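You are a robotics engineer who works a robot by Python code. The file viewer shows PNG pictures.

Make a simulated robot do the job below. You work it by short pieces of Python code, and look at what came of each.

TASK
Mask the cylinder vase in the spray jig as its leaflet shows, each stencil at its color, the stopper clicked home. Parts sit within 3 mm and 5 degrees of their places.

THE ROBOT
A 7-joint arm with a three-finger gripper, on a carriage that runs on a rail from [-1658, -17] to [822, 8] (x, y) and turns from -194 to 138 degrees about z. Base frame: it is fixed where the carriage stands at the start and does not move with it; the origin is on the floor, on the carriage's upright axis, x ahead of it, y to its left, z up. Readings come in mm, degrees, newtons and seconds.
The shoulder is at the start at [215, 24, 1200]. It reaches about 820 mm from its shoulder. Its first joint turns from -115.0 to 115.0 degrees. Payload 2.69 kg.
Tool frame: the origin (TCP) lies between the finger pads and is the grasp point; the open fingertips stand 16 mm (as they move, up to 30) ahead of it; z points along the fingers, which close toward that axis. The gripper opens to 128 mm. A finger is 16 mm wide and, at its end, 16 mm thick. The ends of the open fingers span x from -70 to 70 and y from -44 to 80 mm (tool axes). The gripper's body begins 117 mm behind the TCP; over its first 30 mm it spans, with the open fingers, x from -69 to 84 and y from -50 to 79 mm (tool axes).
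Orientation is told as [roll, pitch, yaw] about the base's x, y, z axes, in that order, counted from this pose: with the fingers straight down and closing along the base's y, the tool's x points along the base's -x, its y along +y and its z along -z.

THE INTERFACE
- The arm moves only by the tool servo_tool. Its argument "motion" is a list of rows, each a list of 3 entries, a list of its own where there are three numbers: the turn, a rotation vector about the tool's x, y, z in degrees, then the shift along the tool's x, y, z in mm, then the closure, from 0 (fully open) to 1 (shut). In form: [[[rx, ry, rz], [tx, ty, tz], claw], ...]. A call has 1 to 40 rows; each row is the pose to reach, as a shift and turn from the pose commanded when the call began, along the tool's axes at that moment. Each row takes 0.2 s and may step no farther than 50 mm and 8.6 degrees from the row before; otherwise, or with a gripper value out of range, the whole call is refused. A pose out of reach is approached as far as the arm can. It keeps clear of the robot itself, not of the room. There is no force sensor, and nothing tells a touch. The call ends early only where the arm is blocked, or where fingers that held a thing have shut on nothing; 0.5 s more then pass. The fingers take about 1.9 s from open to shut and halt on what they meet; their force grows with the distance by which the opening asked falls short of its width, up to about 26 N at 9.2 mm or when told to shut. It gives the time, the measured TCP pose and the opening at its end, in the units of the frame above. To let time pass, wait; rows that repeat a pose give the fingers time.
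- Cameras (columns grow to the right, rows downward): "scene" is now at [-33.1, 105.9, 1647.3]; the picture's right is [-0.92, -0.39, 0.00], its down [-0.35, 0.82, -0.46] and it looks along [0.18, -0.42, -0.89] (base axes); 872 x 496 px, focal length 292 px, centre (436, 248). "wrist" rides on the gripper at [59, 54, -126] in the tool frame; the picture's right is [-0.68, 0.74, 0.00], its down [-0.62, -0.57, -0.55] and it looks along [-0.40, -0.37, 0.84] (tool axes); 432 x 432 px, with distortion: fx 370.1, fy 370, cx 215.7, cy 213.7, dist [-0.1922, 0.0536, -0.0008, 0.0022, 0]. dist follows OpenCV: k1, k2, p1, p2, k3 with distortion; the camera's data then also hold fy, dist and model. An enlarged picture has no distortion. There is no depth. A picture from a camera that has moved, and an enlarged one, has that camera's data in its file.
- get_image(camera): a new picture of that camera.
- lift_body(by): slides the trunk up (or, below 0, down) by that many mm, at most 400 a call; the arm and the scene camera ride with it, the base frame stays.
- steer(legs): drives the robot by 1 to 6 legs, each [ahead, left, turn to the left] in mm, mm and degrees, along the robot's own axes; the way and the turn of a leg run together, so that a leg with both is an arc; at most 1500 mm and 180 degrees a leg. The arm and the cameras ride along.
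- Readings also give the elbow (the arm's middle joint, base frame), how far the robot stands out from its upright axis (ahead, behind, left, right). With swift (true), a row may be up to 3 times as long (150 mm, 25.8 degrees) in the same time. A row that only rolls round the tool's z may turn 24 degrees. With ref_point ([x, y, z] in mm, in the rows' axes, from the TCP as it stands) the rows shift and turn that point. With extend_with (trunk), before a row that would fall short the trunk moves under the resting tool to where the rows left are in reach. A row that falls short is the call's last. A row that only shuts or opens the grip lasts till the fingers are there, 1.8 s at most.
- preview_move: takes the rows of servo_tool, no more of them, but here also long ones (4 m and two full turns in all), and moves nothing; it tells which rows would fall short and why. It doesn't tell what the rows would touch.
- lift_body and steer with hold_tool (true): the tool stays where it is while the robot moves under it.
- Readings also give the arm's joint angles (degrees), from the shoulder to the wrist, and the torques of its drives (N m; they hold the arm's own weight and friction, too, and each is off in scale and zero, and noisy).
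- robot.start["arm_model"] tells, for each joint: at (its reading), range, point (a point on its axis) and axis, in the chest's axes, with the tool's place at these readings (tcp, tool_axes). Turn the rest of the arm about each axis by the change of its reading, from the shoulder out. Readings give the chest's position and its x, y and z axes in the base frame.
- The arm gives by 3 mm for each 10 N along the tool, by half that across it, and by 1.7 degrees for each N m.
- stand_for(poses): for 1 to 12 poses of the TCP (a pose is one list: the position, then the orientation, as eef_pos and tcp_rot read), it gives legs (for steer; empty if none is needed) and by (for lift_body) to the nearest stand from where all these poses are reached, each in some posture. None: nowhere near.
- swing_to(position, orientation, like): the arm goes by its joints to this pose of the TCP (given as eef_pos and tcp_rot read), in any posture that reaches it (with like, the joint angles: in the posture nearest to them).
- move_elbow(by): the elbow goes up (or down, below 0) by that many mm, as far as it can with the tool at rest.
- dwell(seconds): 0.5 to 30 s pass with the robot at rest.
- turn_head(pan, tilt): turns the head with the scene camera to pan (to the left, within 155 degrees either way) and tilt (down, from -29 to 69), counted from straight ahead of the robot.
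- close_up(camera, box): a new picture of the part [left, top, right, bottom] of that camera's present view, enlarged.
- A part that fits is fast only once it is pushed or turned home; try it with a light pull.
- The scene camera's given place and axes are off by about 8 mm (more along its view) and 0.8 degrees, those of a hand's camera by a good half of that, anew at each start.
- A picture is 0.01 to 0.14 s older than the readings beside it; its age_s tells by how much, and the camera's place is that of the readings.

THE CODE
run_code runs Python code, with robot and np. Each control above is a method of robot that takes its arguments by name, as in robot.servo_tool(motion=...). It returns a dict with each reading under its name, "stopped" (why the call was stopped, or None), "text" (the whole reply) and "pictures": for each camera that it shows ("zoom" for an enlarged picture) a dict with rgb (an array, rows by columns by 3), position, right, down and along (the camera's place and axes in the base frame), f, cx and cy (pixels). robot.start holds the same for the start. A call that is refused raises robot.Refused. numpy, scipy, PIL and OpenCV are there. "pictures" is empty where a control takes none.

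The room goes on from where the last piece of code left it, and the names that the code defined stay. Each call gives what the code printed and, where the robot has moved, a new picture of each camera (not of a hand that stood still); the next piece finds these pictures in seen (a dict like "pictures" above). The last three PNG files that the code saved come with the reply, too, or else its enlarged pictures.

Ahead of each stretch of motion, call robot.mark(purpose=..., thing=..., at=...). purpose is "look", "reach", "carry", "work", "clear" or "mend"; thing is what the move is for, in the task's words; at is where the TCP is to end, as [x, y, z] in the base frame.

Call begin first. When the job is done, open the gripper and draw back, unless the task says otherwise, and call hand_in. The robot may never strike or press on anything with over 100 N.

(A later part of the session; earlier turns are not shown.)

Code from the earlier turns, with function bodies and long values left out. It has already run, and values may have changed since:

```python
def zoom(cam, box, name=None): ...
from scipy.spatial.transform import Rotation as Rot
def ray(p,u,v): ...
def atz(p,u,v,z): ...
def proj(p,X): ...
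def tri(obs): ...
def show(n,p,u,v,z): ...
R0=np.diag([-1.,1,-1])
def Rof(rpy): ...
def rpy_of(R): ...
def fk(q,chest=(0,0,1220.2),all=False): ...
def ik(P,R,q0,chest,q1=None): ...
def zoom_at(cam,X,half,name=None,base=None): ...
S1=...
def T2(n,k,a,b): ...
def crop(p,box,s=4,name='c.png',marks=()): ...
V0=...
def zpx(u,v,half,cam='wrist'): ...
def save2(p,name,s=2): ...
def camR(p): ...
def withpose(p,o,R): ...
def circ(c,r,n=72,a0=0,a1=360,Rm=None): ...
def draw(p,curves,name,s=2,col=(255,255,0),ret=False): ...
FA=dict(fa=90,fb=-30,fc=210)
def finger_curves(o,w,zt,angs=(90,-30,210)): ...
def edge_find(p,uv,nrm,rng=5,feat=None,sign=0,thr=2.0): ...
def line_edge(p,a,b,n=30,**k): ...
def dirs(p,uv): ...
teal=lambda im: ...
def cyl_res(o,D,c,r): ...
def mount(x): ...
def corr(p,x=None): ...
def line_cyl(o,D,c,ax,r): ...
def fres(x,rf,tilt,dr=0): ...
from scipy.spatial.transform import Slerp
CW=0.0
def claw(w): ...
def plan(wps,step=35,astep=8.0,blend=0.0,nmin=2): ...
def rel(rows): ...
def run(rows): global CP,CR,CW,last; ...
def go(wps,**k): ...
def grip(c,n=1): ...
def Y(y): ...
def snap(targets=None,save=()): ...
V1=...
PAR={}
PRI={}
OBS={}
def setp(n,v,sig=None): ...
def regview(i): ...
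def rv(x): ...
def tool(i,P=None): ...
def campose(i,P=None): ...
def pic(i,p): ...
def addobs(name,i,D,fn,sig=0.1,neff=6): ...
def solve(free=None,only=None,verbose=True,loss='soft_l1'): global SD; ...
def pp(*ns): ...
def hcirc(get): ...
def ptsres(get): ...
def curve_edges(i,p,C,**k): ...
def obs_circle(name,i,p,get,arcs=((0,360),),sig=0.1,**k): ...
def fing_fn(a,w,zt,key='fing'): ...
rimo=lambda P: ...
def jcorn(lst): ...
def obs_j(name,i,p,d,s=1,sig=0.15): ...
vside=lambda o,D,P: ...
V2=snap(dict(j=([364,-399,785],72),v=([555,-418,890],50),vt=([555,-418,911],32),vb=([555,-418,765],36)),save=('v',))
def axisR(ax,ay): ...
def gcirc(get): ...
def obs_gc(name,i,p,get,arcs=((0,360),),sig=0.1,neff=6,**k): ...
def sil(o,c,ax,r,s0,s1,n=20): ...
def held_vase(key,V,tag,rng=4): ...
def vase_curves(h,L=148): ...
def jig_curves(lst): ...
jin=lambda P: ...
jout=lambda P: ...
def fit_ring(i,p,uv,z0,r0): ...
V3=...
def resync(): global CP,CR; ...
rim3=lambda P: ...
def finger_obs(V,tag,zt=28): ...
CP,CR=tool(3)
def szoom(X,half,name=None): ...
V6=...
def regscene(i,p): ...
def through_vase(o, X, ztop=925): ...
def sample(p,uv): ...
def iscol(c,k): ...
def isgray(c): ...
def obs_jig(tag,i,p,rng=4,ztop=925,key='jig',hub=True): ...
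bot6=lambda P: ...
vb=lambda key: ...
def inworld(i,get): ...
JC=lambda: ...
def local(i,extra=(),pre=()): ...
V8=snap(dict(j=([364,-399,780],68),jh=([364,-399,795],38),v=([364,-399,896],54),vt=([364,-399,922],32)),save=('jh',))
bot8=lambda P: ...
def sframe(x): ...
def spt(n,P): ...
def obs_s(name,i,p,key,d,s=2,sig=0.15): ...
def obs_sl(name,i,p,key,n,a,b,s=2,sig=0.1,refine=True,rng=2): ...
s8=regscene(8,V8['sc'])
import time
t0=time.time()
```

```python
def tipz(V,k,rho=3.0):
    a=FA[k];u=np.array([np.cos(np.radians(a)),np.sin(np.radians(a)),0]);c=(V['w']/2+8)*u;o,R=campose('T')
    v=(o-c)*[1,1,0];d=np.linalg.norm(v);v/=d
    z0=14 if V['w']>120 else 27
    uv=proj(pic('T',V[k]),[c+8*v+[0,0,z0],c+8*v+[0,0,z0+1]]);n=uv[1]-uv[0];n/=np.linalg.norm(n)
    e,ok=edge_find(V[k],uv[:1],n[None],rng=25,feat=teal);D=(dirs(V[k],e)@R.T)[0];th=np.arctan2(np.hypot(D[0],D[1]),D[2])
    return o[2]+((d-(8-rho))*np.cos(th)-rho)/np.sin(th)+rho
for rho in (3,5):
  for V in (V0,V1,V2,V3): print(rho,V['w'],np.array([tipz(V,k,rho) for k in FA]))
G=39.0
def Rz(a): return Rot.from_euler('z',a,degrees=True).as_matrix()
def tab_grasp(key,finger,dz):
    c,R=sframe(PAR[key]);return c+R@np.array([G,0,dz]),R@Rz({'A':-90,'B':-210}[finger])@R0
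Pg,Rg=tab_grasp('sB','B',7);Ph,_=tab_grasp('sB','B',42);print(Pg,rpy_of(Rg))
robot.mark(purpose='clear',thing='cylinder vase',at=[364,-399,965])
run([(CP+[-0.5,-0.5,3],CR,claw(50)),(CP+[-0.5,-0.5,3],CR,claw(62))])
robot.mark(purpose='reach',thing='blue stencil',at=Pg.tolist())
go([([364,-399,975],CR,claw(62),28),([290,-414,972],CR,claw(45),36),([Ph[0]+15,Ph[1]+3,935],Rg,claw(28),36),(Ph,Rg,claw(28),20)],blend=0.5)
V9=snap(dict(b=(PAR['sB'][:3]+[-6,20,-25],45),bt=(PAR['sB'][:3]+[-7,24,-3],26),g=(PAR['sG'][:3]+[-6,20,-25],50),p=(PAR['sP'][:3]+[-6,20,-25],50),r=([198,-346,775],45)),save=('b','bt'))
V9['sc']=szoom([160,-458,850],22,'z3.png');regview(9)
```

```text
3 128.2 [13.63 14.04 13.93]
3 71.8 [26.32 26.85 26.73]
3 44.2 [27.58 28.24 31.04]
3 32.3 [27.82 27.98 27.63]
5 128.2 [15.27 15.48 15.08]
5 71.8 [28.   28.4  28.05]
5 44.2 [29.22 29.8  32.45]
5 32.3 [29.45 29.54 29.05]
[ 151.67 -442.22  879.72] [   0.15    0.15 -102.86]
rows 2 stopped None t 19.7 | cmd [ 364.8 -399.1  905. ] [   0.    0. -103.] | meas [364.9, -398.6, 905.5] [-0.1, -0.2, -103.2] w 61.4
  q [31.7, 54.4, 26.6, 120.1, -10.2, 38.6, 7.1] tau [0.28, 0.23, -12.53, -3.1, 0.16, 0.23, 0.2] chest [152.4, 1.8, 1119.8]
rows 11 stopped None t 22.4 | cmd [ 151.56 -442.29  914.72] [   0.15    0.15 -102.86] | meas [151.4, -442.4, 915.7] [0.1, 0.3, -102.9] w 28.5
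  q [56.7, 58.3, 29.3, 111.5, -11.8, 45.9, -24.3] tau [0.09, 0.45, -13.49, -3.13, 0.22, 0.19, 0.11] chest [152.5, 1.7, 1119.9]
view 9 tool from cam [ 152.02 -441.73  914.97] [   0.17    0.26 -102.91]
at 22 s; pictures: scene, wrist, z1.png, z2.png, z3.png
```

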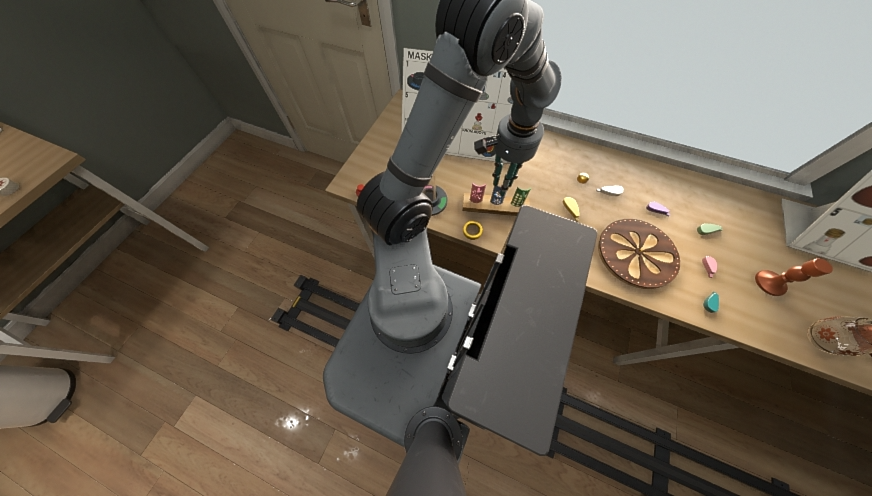

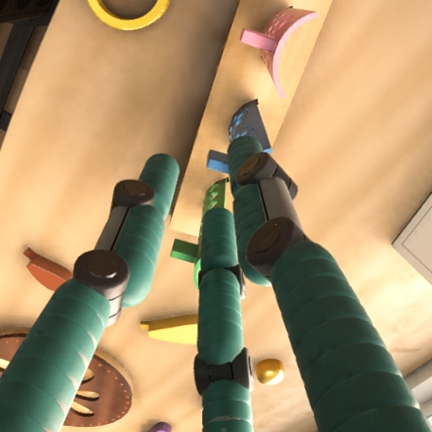

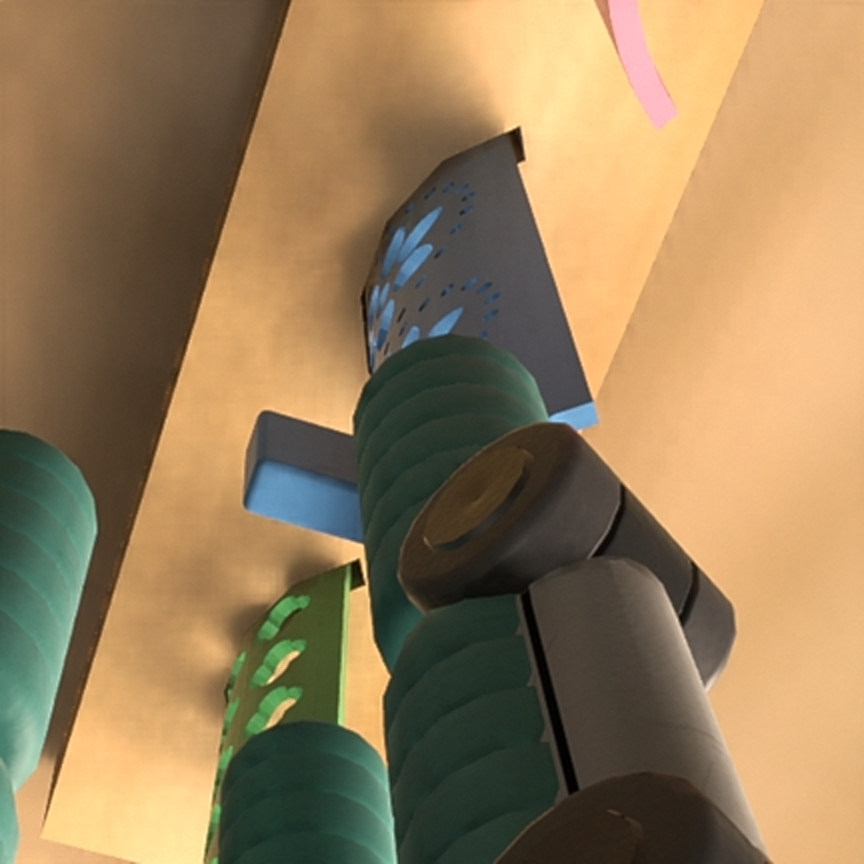

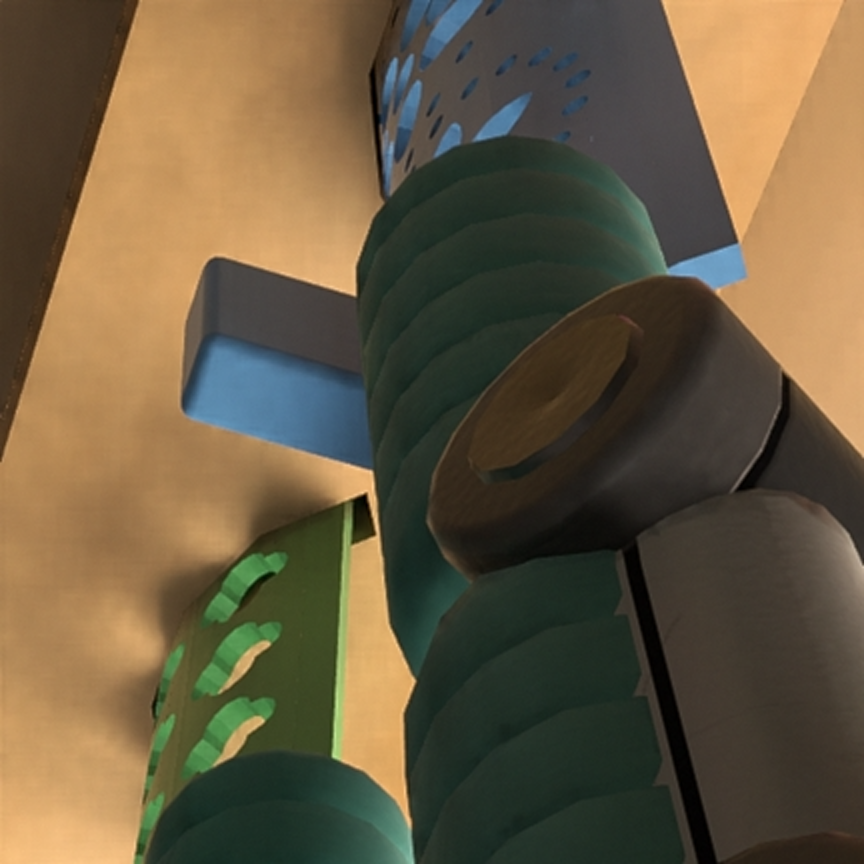

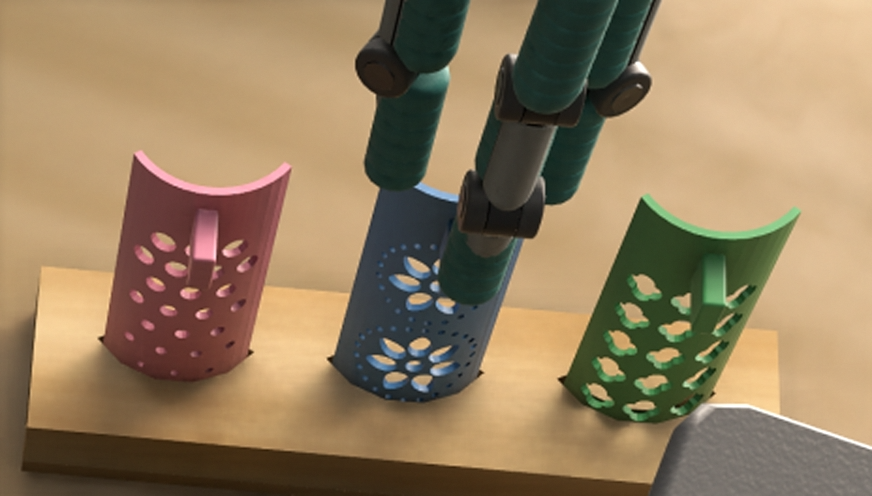

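```python
V9['p']=zpx(280,52,52);V9['g']=zpx(200,240,62);V9['r']=zpx(128,45,45)
V9['fa']=zpx(255,158,36);V9['fb']=zpx(155,180,36);V9['fc']=zpx(220,243,38)
def st_curves(x,full=True):
    c,R=sframe(x);ri,ro,h,tr,th,t0,t1,L=PAR['sd'];f=lambda ns:c+np.array([spt(n,PAR) for n in ns])@R.T
    return [circ(c,ri,20,-h,h,R),circ(c,ro,20,-h,h,R),circ(c-L*R[:,2],ro,20,-h,h,R),f(['i-','o-','O-','I-']),f(['i+','o+','O+','I+']),f(['rt-','tt-','tt+','rt+']),f(['tt-','tb-','rb-']),f(['tt+','tb+','tb-'])]
draw(pic(9,V9['b']),st_curves(PAR['sB'])+st_curves(PAR['sG']),'z1.png');save2(V9['p'],'z2.png');save2(V9['g'],'z3.png')
```

```text
at 22 s; pictures: z1.png, z2.png, z3.png
```

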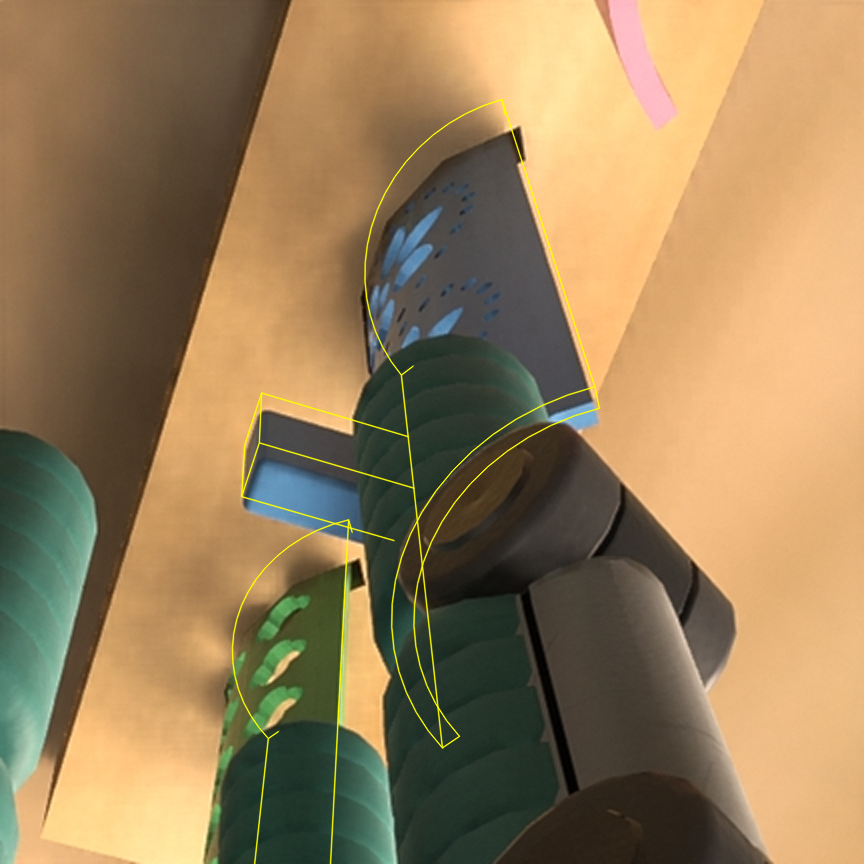

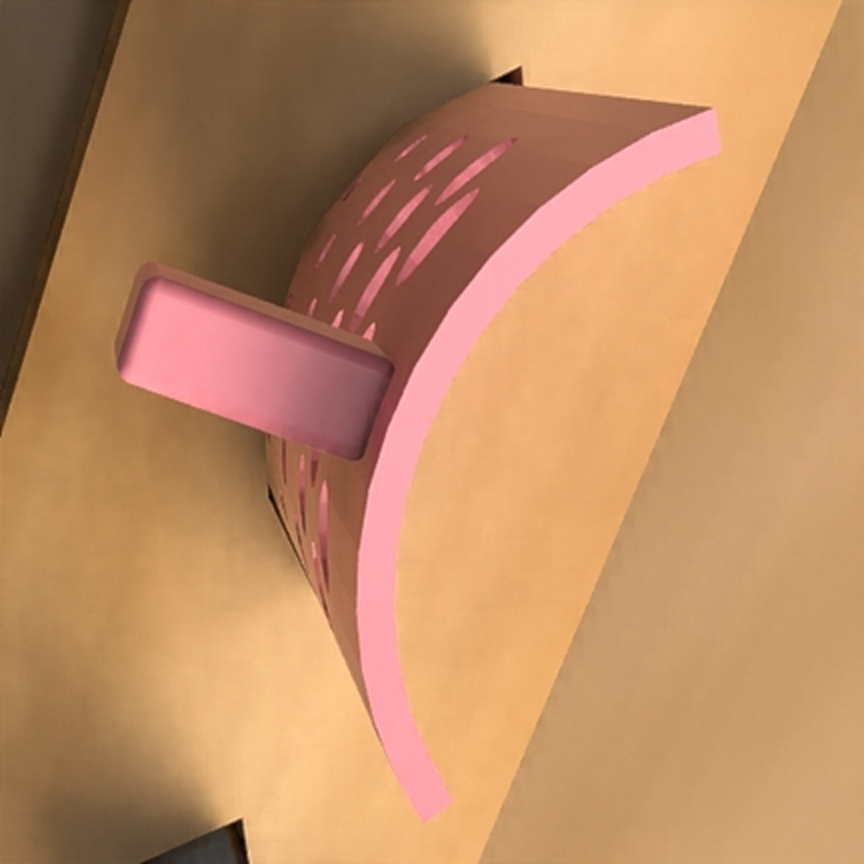

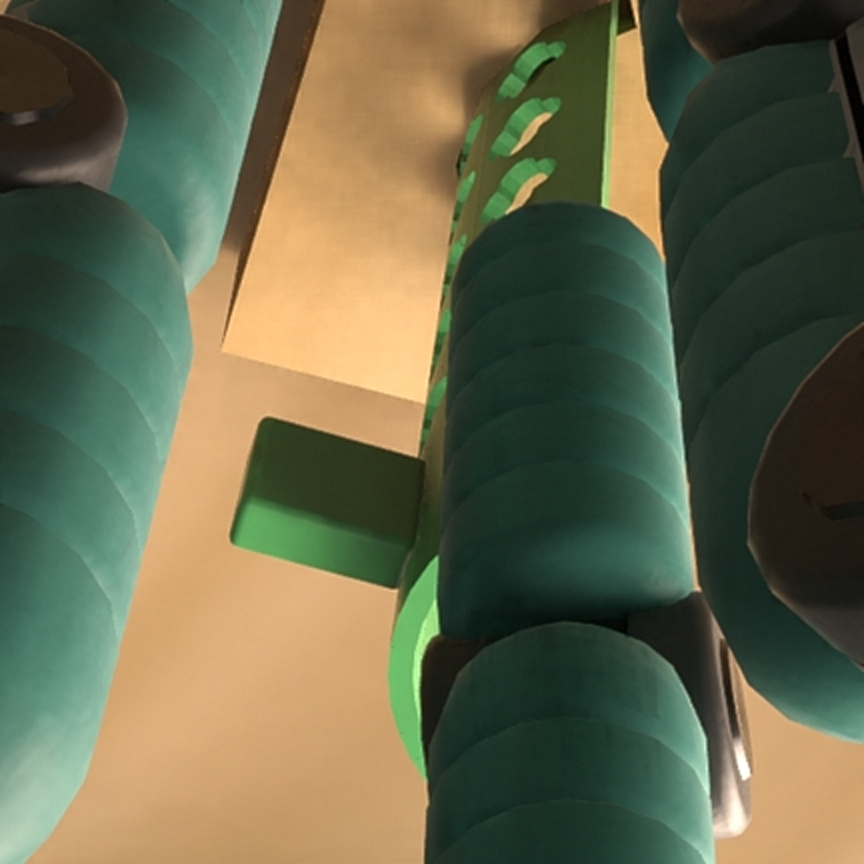

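```python
PRI['xm'][0][2]=1.3;PRI['xm'][1][2]=0.7
def obs_tab(name,i,p,key,segs,s=2,sig=0.08,rng=3):
    for m,((n1,n2),(a,b)) in enumerate(segs.items()):
        e=line_edge(p,np.array(a)/s,np.array(b)/s,n=10,rng=rng)
        def fn(o,D,P,n1=n1,n2=n2):
            c,R=sframe(P[key]);q=[]
            for n in (n1,n2): q.append(c+R@(np.array(spt(n,P))+0.9*np.array([-1,-1 if n[-1]=='+' else 1,-1 if n[1]=='t' else 1])))
            ax=q[1]-q[0];return line_cyl(o,D,q[0],ax/np.linalg.norm(ax),0.9)
        addobs(f'{name}t{m}',i,dirs(p,e),fn,sig,2)
def obs_arc(name,i,p,key,which,arc,rng=3,**k):
    def get(P):
        c,R=sframe(P[key]);return (c-(P['sd'][7]*R[:,2] if which in 'OI' else 0),P['sd'][0 if which in 'iI' else 1],R)
    return obs_gc(name,i,p,get,arcs=(arc,),rng=rng,**k)
obs_s('sP9',9,V9['p'],'sP',{'o-':(713,107),'i-':(722,150),'o+':(426,824),'i+':(454,800)},2,.1)
obs_sl('sP9l',9,V9['p'],'sP','o-',(500,84),(700,106))
obs_tab('sP9',9,V9['p'],'sP',{('tt+','rt+'):((135,387),(260,428)),('tb-','rb-'):((165,265),(275,302)),('tb-','tb+'):((137,275),(118,335))})
obs_s('sB9',9,V9['bt'],'sB',{'o-':(738,243),'i-':(747,277)},2,.1)
obs_sl('sB9l',9,V9['b'],'sB','o-',(522,172),(590,395))
obs_tab('sB9',9,V9['bt'],'sB',{('tt+','rt+'):((198,420),(360,464)),('tb-','rb-'):((228,259),(345,292)),('tb+','tt+'):((185,335),(181,400))})
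obs_tab('sG9',9,V9['g'],'sG',{('tt+','rt+'):((245,549),(385,585)),('tb-','rb-'):((280,420),(410,455)),('tb-','tt-'):((258,430),(243,490))})
obs_sl('sG9l',9,V9['g'],'sG','i-',(616,40),(610,200))
obs_s('sP6',6,V6['s1'],'sP',{'o-':(660,367),'i-':(672,389),'o+':(536,750),'i+':(557,738)})
obs_s('sB6',6,V6['s2'],'sB',{'o-':(652,205),'i-':(661,220),'o+':(571,449),'i+':(585,441)})
obs_s('sG6',6,V6['s2'],'sG',{'o-':(481,576),'i-':(489,589),'o+':(417,774),'i+':(430,768)})
obs_tab('sP6',6,V6['s1'],'sP',{('tt+','rt+'):((255,428),(435,468)),('tb-','rb-'):((310,237),(495,283)),('tb-','tt-'):((282,245),(247,350))})
obs_tab('sB6',6,V6['s2'],'sB',{('tt+','rt+'):((355,233),(450,249)),('tb-','rb-'):((395,83),(500,103)),('tb-','tt-'):((376,92),(352,185))})
obs_tab('sG6',6,V6['s2'],'sG',{('tt+','rt+'):((230,578),(340,601)),('tb-','rb-'):((270,435),(390,461)),('tb-','tt-'):((251,442),(222,538))})
solve(verbose=False)
for w_ in 'oi':
    obs_arc('sP9a'+w_,9,V9['p'],'sP',w_,(-52,52));obs_arc('sP6a'+w_,6,V6['s1'],'sP',w_,(-50,-20) if w_=='i' else (-52,52))
obs_arc('sB6ao',6,V6['s2'],'sB','o',(-52,52));obs_arc('sG6ao',6,V6['s2'],'sG','o',(-52,52));obs_arc('sG9ao',9,V9['g'],'sG','o',(5,35))
solve();pp('xm','sd','sP','sB','sG','jig','jh','d9')
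Pg,Rg=tab_grasp('sB','B',5);print('target',Pg,rpy_of(Rg),'tool',tool(9)[0],rpy_of(tool(9)[1]),'cmd',CP)
draw(pic(9,V9['bt']),st_curves(PAR['sB'])+finger_curves(np.zeros(3),0,0,[]),'z1.png');draw(pic(9,V9['p']),st_curves(PAR['sP']),'z2.png')
```

```text
cost 266.4 {'rim0': 0.26, 'rimS0': 0.2, 'hvr6': 0.2, 'hvs61': 0.32, 'hvb6': 0.22, 'svs60': 0.33, 'sPs': 0.25, 'sBs': 0.26, 'sGs': 0.23, 'sGs1': 0.22, 'sG0': 0.24, 'sB9': 0.21, 'sB9t0': 0.52, 'sB9t2': 0.35, 'sG9t0': 0.23, 'sP6t0': 0.34, 'sP6t1': 0.24, 'sG6t0': 0.24, 'sP6ai': 0.33}
  xm [-2.67  3.08  1.32 -0.17  0.52 -0.17] +- [0.36 0.35 0.69 0.05 0.05 0.02]
  sd [ 22.52  24.84  55.35  40.84   4.77   7.73  18.76 100.  ] +- [ 0.12  0.12  0.35  0.19  0.04  0.07  0.07 10.  ]
  sP [ 223.66 -457.41  872.61    0.18    2.17  107.24] +- [0.63 0.46 0.8  0.09 0.16 0.09]
  sB [ 162.61 -480.66  871.56   -0.11   -0.23  106.86] +- [0.71 0.49 0.81 0.12 0.15 0.13]
  sG [  99.08 -495.63  872.33   -0.38    2.35  107.18] +- [0.81 0.53 0.83 0.12 0.13 0.15]
  jig [ 363.47 -399.75  774.31   63.73] +- [0.5  0.39 0.85 0.04]
  jh [793.91  26.88  32.93] +- [0.83 0.06 0.06]
  d9 [0.44 0.47 0.33 0.03 0.07 0.  ] +- [0.48 0.31 0.31 0.09 0.08 0.05]
target [ 151.3  -443.36  876.71] [  -0.02    0.25 -103.14] tool [ 152.15 -441.6   915.66] [   0.06    0.29 -102.91] cmd [ 151.56 -442.29  914.72]
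at 22 s; pictures: z1.png, z2.png
```

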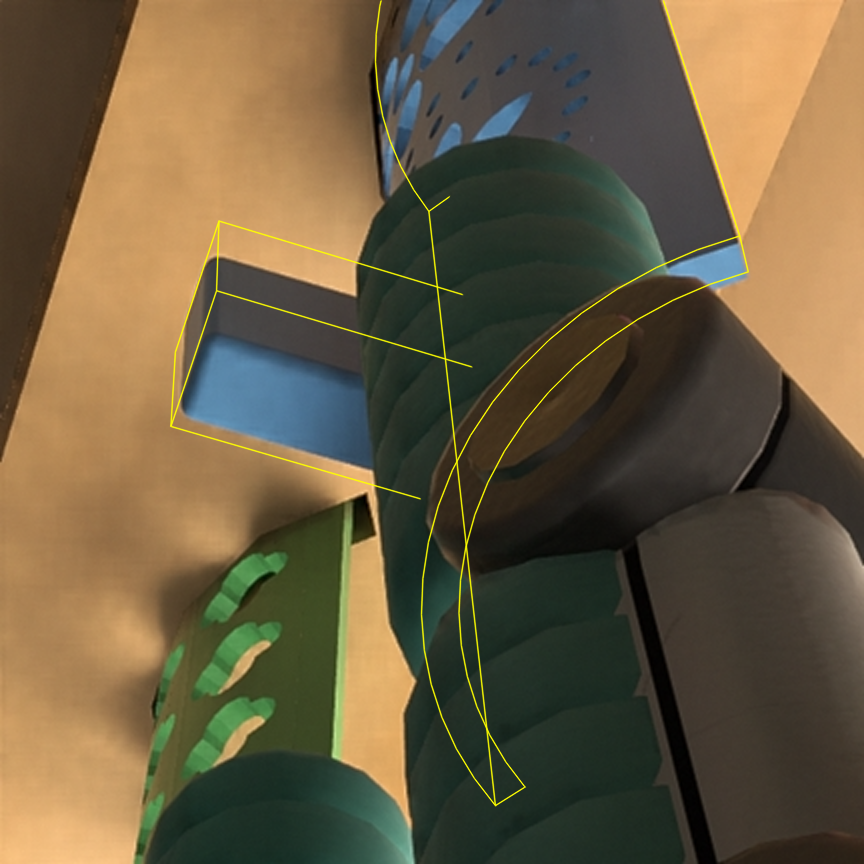

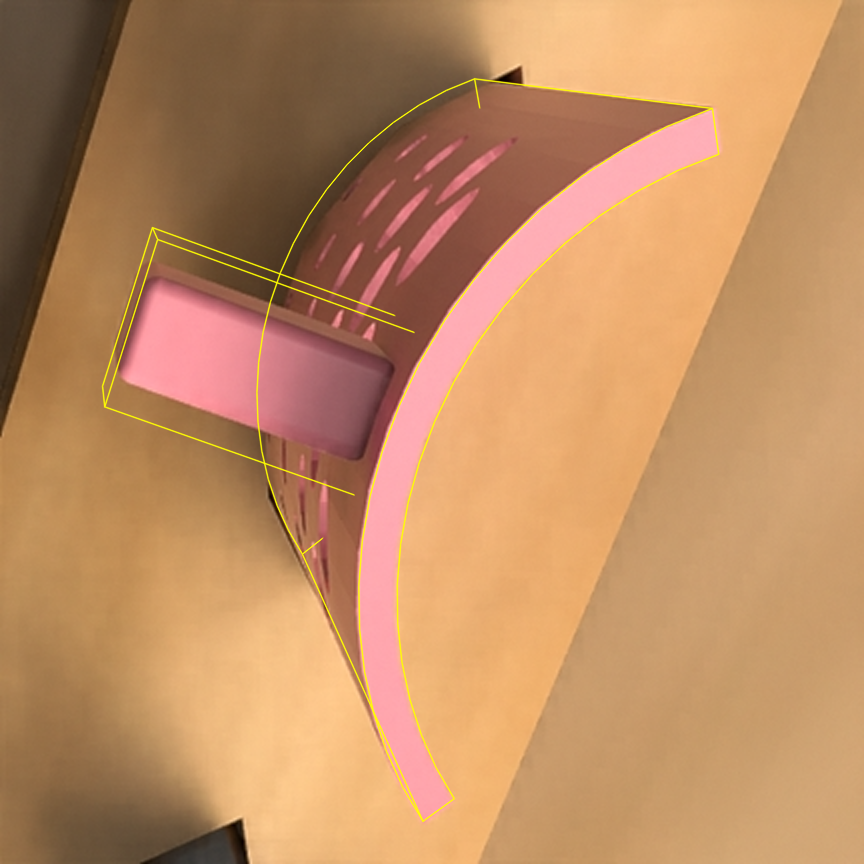

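```python
def tabfn(key,n1,n2):
    def fn(o,D,P,n1=n1,n2=n2):
        c,R=sframe(P[key]);q=[]
        for n in (n1,n2): q.append(c+R@(np.array(spt(n,P))+0.9*np.array([-1,-1 if n[-1]=='+' else 1,-1 if n[1]=='t' else 1])))
        m=np.cross(D,q[1]-q[0]);m/=np.linalg.norm(m,axis=1)[:,None];cen=c+R@np.array([32,0,-13.])
        m*=np.sign(m@(cen-o))[:,None];return m@(q[0]-o)-0.9
    return fn
def obs_tab(name,i,p,key,segs,s=2,sig=0.08,rng=3):
    for m,((n1,n2),(a,b)) in enumerate(segs.items()):
        addobs(f'{name}t{m}',i,dirs(p,line_edge(p,np.array(a)/s,np.array(b)/s,n=10,rng=rng)),tabfn(key,n1,n2),sig,2)
import re
for k in list(OBS):
    if re.fullmatch(r's[PBG]\dt\d',k):
        i,D,fn,sg=OBS[k];OBS[k]=(i,D,tabfn(k[:2],*fn.__defaults__),sg)
OBS.pop('sP6ai');PAR['sd'][4]=3
solve();pp('xm','sd','sP','sB','sG','jig','jh','d9','vr','vL','vase')
Pg,Rg=tab_grasp('sB','B',5);print('target',Pg,rpy_of(Rg),'tool',tool(9)[0],rpy_of(tool(9)[1]),'cmd',CP)
draw(pic(9,V9['bt']),st_curves(PAR['sB']),'z1.png');draw(pic(9,V9['p']),st_curves(PAR['sP']),'z2.png')
```

```text
cost 116.7 {'rim0': 0.27, 'rimS0': 0.2, 'hvr6': 0.2, 'hvs61': 0.32, 'hvb6': 0.22, 'svs60': 0.33, 'sPs': 0.24, 'sBs': 0.24, 'sGs': 0.24, 'sGs1': 0.22, 'sG0': 0.22}
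  xm [-2.65  3.08  1.32 -0.17  0.52 -0.17] +- [0.36 0.35 0.69 0.05 0.05 0.02]
  sd [ 22.41  24.66  56.02  40.66   3.01   6.55  19.89 100.  ] +- [ 0.13  0.13  0.37  0.2   0.04  0.06  0.07 10.  ]
  sP [ 223.66 -457.11  872.9     0.15    2.35  107.18] +- [0.63 0.46 0.8  0.09 0.16 0.09]
  sB [ 162.5  -480.43  871.88   -0.02    0.07  107.19] +- [0.71 0.5  0.81 0.12 0.14 0.12]
  sG [  98.83 -495.5   872.61   -0.3     2.41  107.19] +- [0.81 0.53 0.83 0.12 0.13 0.15]
  jig [ 363.43 -399.77  774.45   63.73] +- [0.5  0.39 0.85 0.04]
  jh [794.04  26.89  32.94] +- [0.83 0.06 0.06]
  d9 [ 0.41  0.44 -0.22  0.03 -0.07 -0.04] +- [0.48 0.31 0.31 0.09 0.08 0.05]
  vr [21.92 20.3 ] +- [ 0.05 50.  ]
  vL [147.67] +- [0.52]
  vase [ 554.64 -418.29  910.09] +- [0.45 0.43 0.82]
target [ 150.97 -443.17  876.83] [   0.05   -0.05 -102.81] tool [ 152.12 -441.62  915.11] [   0.2     0.32 -102.94] cmd [ 151.56 -442.29  914.72]
at 22 s; pictures: z1.png, z2.png
```

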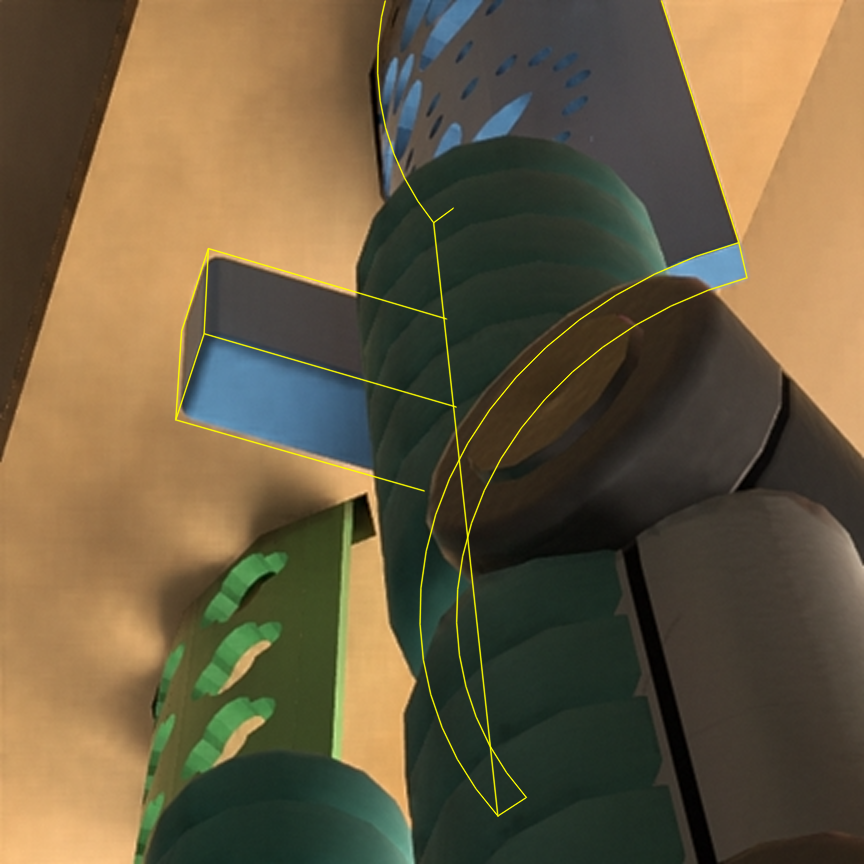

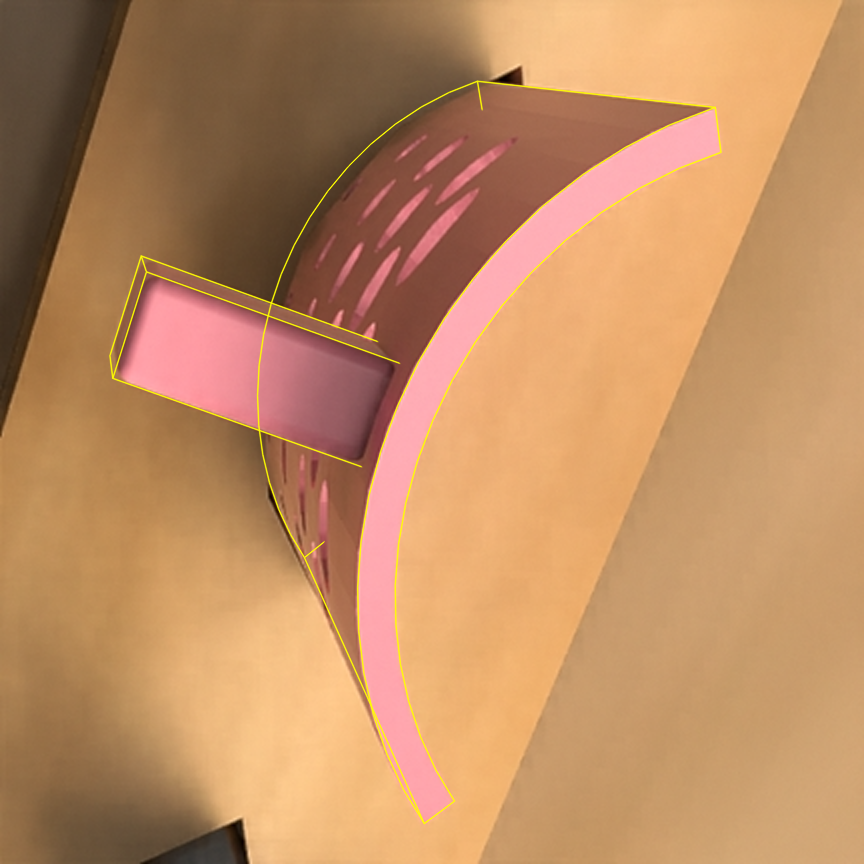

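```python
G=39.4
Pg,Rg=tab_grasp('sB','B',3)
robot.mark(purpose='reach',thing='blue stencil',at=Pg.tolist())
go([(Pg-[0.4,0.4,0.3],Rg,claw(24),16)])
V10=snap(dict(b=(PAR['sB'][:3]+[-6,20,-25],45),bt=(PAR['sB'][:3]+[-7,24,-3],26)),save=('b','bt'))
V10['p']=zoom_at('wrist',PAR['sP'][:3]+[-6,22,-5],66,None,pic(9,V9['full']) if 0 else corr(V10['full'],PAR['xm']))
V10['r']=zoom_at('wrist',[198,-346,775],56,None,corr(V10['full'],PAR['xm']))
V10['sc']=szoom([160,-458,850],22,'z3.png');regview(10);XM=PAR['xm'].copy()
draw(pic(10,V10['bt']),st_curves(PAR['sB']),'z1.png');draw(pic(10,V10['p']),st_curves(PAR['sP']),'z2.png')
```

```text
rows 4 stopped None t 23.5 | cmd [ 150.45 -443.19  874.53] [   0.05   -0.05 -102.81] | meas [150.7, -444.3, 873.7] [0.1, 0.4, -102.9] w 25.5
  q [55.6, 59.7, 35.9, 112.0, -9.6, 37.6, -22.2] tau [0.84, 0.51, -14.39, -2.93, 0.28, 0.15, -0.01] chest [152.5, 1.6, 1119.9]
view 10 tool from cam [ 150.01 -443.28  873.81] [   0.11    0.28 -102.9 ]
at 24 s; pictures: scene, wrist, z3.png, z1.png, z2.png
```

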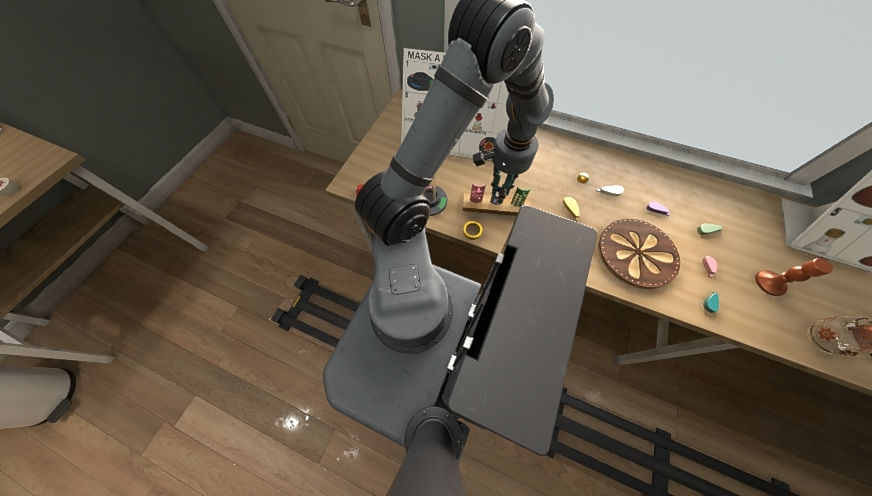

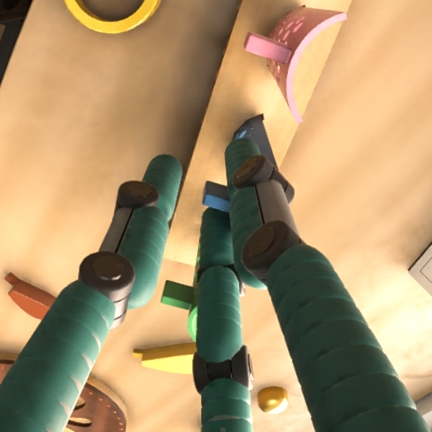

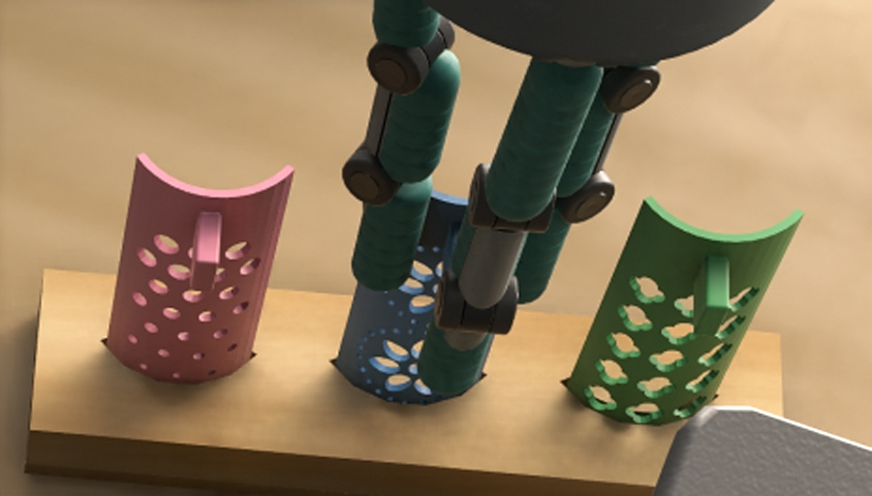

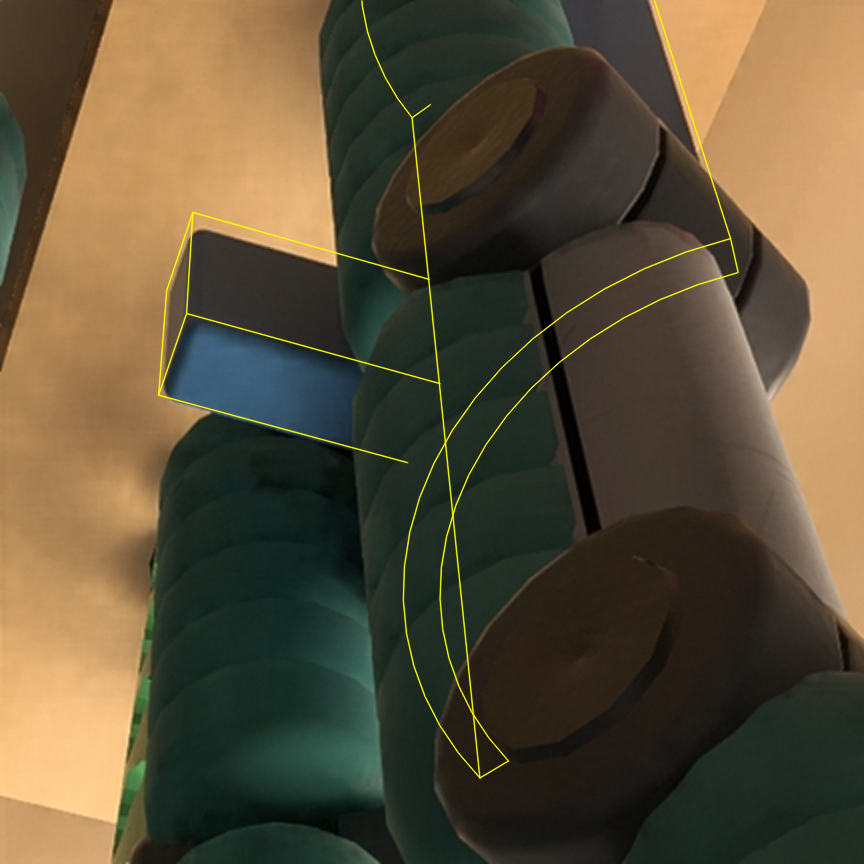

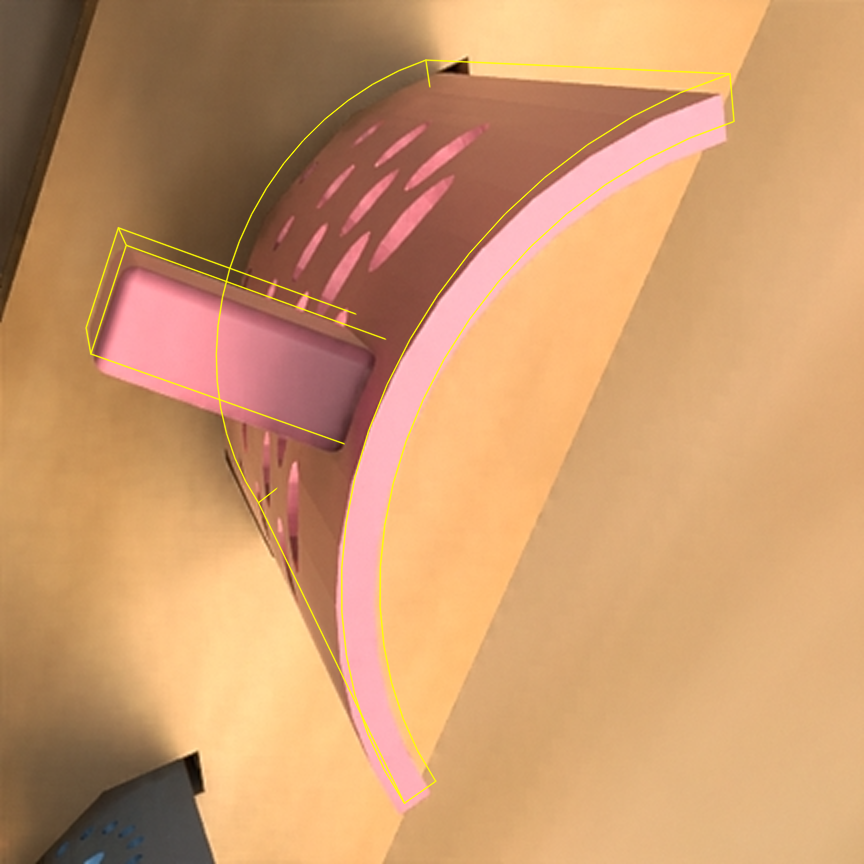

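```python
obs_s('sP10',10,V10['p'],'sP',{'o-':(722,94),'i-':(727,140),'o+':(402,815),'i+':(431,793)},2,.1)
obs_sl('sP10l',10,V10['p'],'sP','o-',(445,73),(710,93))
obs_tab('sB10',10,V10['bt'],'sB',{('tt+','rt+'):((175,403),(205,411)),('tb-','rb-'):((210,231),(325,263)),('tb+','tt+'):((168,310),(164,385))})
obs_sl('sB10l',10,V10['bt'],'sB','o-',(652,12),(695,148))
solve();pp('xm','sB','d10')
def st_in(i,key):
    c,R=sframe(PAR[key]);p,Rt=tool(i);print('grip point in stencil frame',R.T@(p+Rt@[0,0,17]-c),'tool axis',np.degrees(R.T@Rt[:,2])[:2])
st_in(10,'sB');print(tool(10)[0],CP)
```

```text
cost 119.0 {'rim0': 0.27, 'hvr6': 0.2, 'hvs61': 0.32, 'hvb6': 0.22, 'svs60': 0.33, 'sPs': 0.24, 'sBs': 0.24, 'sGs': 0.24, 'sGs1': 0.22, 'sG0': 0.23}
  xm [-2.67  3.05  1.32 -0.18  0.52 -0.17] +- [0.36 0.35 0.69 0.05 0.05 0.02]
  sB [ 162.08 -480.67  871.57   -0.01    0.06  107.19] +- [0.61 0.45 0.78 0.11 0.14 0.12]
  d10 [ 0.42  0.38  0.41 -0.01 -0.02  0.  ] +- [0.38 0.28 0.27 0.09 0.08 0.06]
grip point in stencil frame [ 39.02  -0.29 -14.37] tool axis [ 0.29 -0.27]
[ 150.77 -443.41  874.16] [ 150.45 -443.19  874.53]
at 24 s; pictures: none, as the robot has not moved
```

```python
grip(1.0,2)
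V11=snap(dict(b=(PAR['sB'][:3]+[-6,20,-25],45),bt=(PAR['sB'][:3]+[-7,24,-3],26)))
V11['sc']=szoom([160,-458,850],22,'z3.png');regview(11)
draw(pic(10,V11['b']),st_curves(PAR['sB']),'z1.png')
```

```text
rows 2 stopped None t 24.7 | cmd [ 150.45 -443.19  874.53] [   0.05   -0.05 -102.81] | meas [150.9, -444.2, 873.9] [-0.3, -0.3, -102.9] w 8.8
  q [55.1, 60.0, 35.7, 112.3, -10.0, 36.9, -21.5] tau [1.01, -0.08, -13.96, -2.91, 0.2, 0.18, 0.04] chest [152.5, 1.7, 1119.9]
view 11 tool from cam [ 150.32 -443.45  873.39] [  -0.3    -0.01 -102.85]
at 25 s; pictures: scene, wrist, z3.png, z1.png
```

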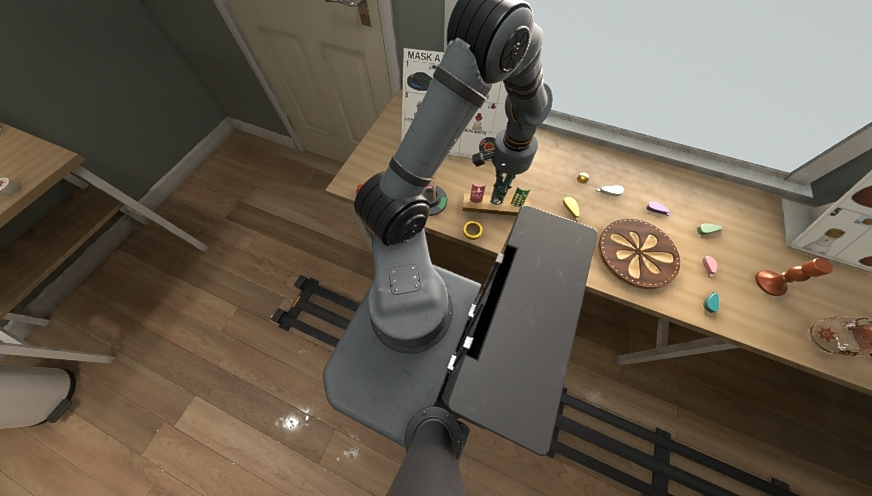

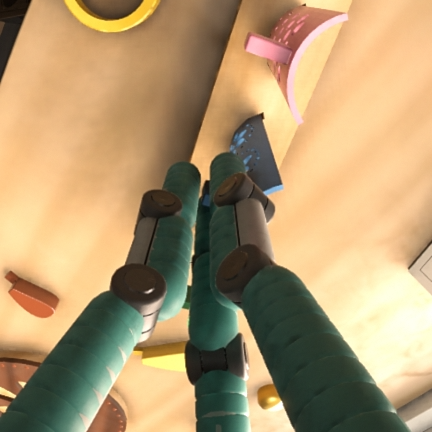

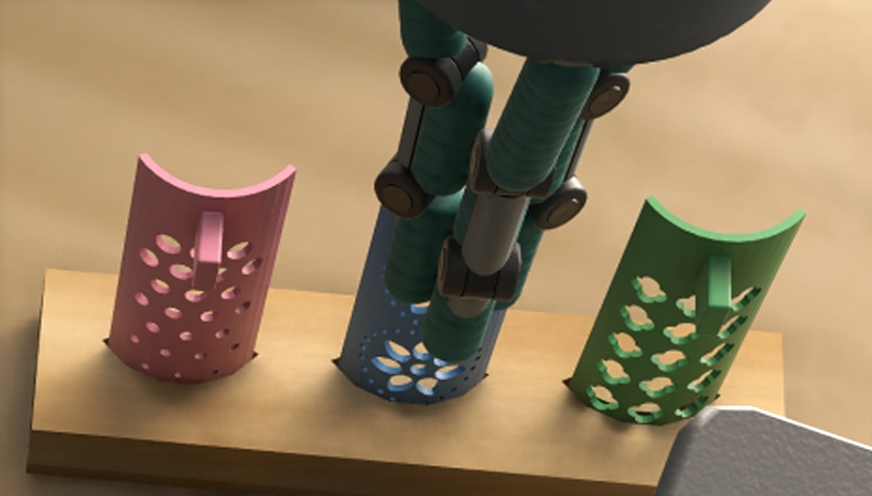

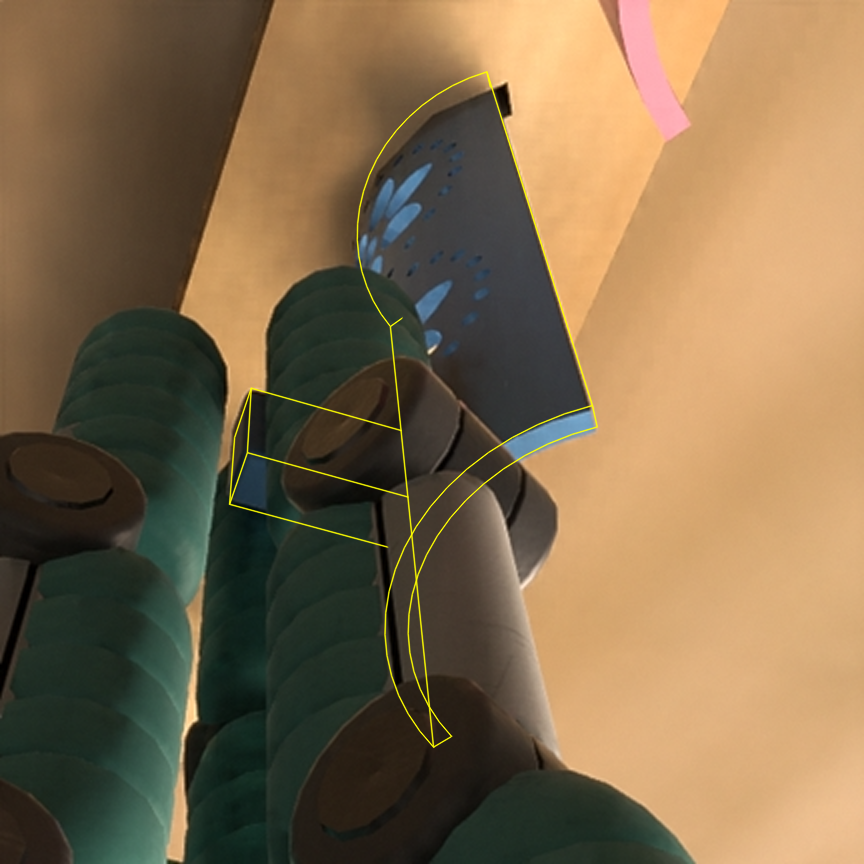

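```python
def inhand(i,key):
    c,R=sframe(PAR[key]);p,Rt=tool(i);return Rt.T@(c-p),Rt.T@R
HC,HR=inhand(10,'sB')
def tool_for(c,yaw,lean=0):
    R=Rz(yaw)@Rot.from_euler('y',lean,degrees=True).as_matrix();Rt=R@HR.T;return np.array(c,float)-Rt@HC,Rt
def st_cloud(c,R):
    ri,ro,h,tr,th,t0,t1,L=PAR['sd']
    pts=[circ([0,0,z],r,9,-h,h) for z in np.linspace(-L,0,21) for r in (ri,ro)]+[np.array([[x,y,z] for x in (28,34,tr) for y in (-3,3) for z in (-t0,-13,-t1)])]
    return c+np.vstack(pts)@R.T
def fing_cloud(P,R,w): return P+np.array([[(w/2+8+(29-z)*0.025)*np.cos(np.radians(a)),(w/2+8+(29-z)*0.025)*np.sin(np.radians(a)),z] for a in FA.values() for z in np.arange(-58,23,4)])@R.T
from scipy.spatial import cKDTree
def clearance(rows,others,held=True,w=None):
    Ps=np.array([CP]+[r[0] for r in rows]);sl=Slerp(np.arange(len(Ps)),Rot.from_matrix([CR]+[r[1] for r in rows]));Cs=[CW]+[r[2] for r in rows]
    tree=cKDTree(np.vstack([st_cloud(*sframe(x)) for x in others]));out=[]
    for n in range(len(rows)):
        m=[]
        for t in np.linspace(n,n+1,6):
            P=np.array([np.interp(t,np.arange(len(Ps)),Ps[:,k]) for k in range(3)]);R=sl(t).as_matrix()
            F=fing_cloud(P,R,w or 128*(1-np.interp(t,np.arange(len(Ps)),Cs)))
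            def cyl(X,c,r,zt): 
                a=np.hypot(X[:,0]-c[0],X[:,1]-c[1])-r;b=X[:,2]-zt;return np.where((a>0)&(b>0),np.hypot(a,b),np.maximum(a,b)).min()
            d=[tree.query(F)[0].min()-8,cyl(F,PAR['jig'],22,923)-8]
            if held:
                X=st_cloud(P+R@HC,R@HR);d+=[tree.query(X)[0].min(),cyl(X,PAR['jig'],22,923),X[:,2].min()]
            m.append(d)
        out.append(np.r_[rows[n][0],np.min(m,0)])
    return np.array(out)
J=PAR['jig'];aB=J[3]
def udir(a): return np.array([np.cos(np.radians(a)),np.sin(np.radians(a)),0])
Pend,_=tool_for([J[0],J[1],881],aB)
robot.mark(purpose='carry',thing='blue stencil',at=Pend.tolist())
rows=plan([(CP+[0,0,42],CR,1.0,14),(*tool_for([155,-425,915],104),1.0,26)],blend=0.5)
print(clearance(rows,[PAR['sP'],PAR['sG']],w=9))
run(rows)
def held_world(): return CP+CR@HC,CR@HR
c,R=held_world()
V12=snap(dict(b=(c+R@[20,0,-25],45),bb=(c+R@[18,-10,-95],30)))
V12['sc']=szoom(c+R@[20,0,-50],20);regview(12)
def sx(c,R): return np.r_[c,Rot.from_matrix(R).as_euler('xyz',degrees=True)]
def held_at(i): p,Rt=tool(i);return sx(p+Rt@HC,Rt@HR)
draw(pic(12,V12['b']),st_curves(held_at(12)),'z1.png');draw(pic(s8,V12['sc']),st_curves(held_at(12)),'z2.png',s=1);save2(V12['sc'],'z3.png')
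```

```text
[[ 150.45 -443.19  880.56   28.44  174.05   23.26  173.82  771.96]
 [ 150.45 -443.19  892.6    28.64  174.18   23.33  173.82  777.99]
 [ 150.45 -443.19  904.65   28.94  174.44   23.41  173.82  790.03]
 [ 150.14 -439.43  914.73   30.49  174.45   23.48  173.07  802.08]
 [ 148.57 -420.6   916.98   35.25  173.08   23.61  170.34  812.16]
 [ 146.71 -398.31  917.41   43.7   172.99   27.13  169.37  814.38]
 [ 145.79 -387.17  917.63   53.14  173.62   35.9   169.37  814.79]]
rows 7 stopped None t 26.5 | cmd [ 145.79 -387.17  917.63] [   0.09    0.38 -106.09] | meas [144.9, -386.9, 916.5] [-0.2, 0.2, -106.0] w 8.8
  q [54.3, 66.4, 23.3, 122.6, -10.7, 39.8, -24.9] tau [0.97, -0.06, -11.56, -3.76, 0.14, 0.19, 0.14] chest [152.5, 1.8, 1119.9]
view 12 tool from cam [ 145.97 -387.34  916.04] [  -0.22    0.26 -105.96]
at 27 s; pictures: scene, wrist, z1.png, z2.png, z3.png
```

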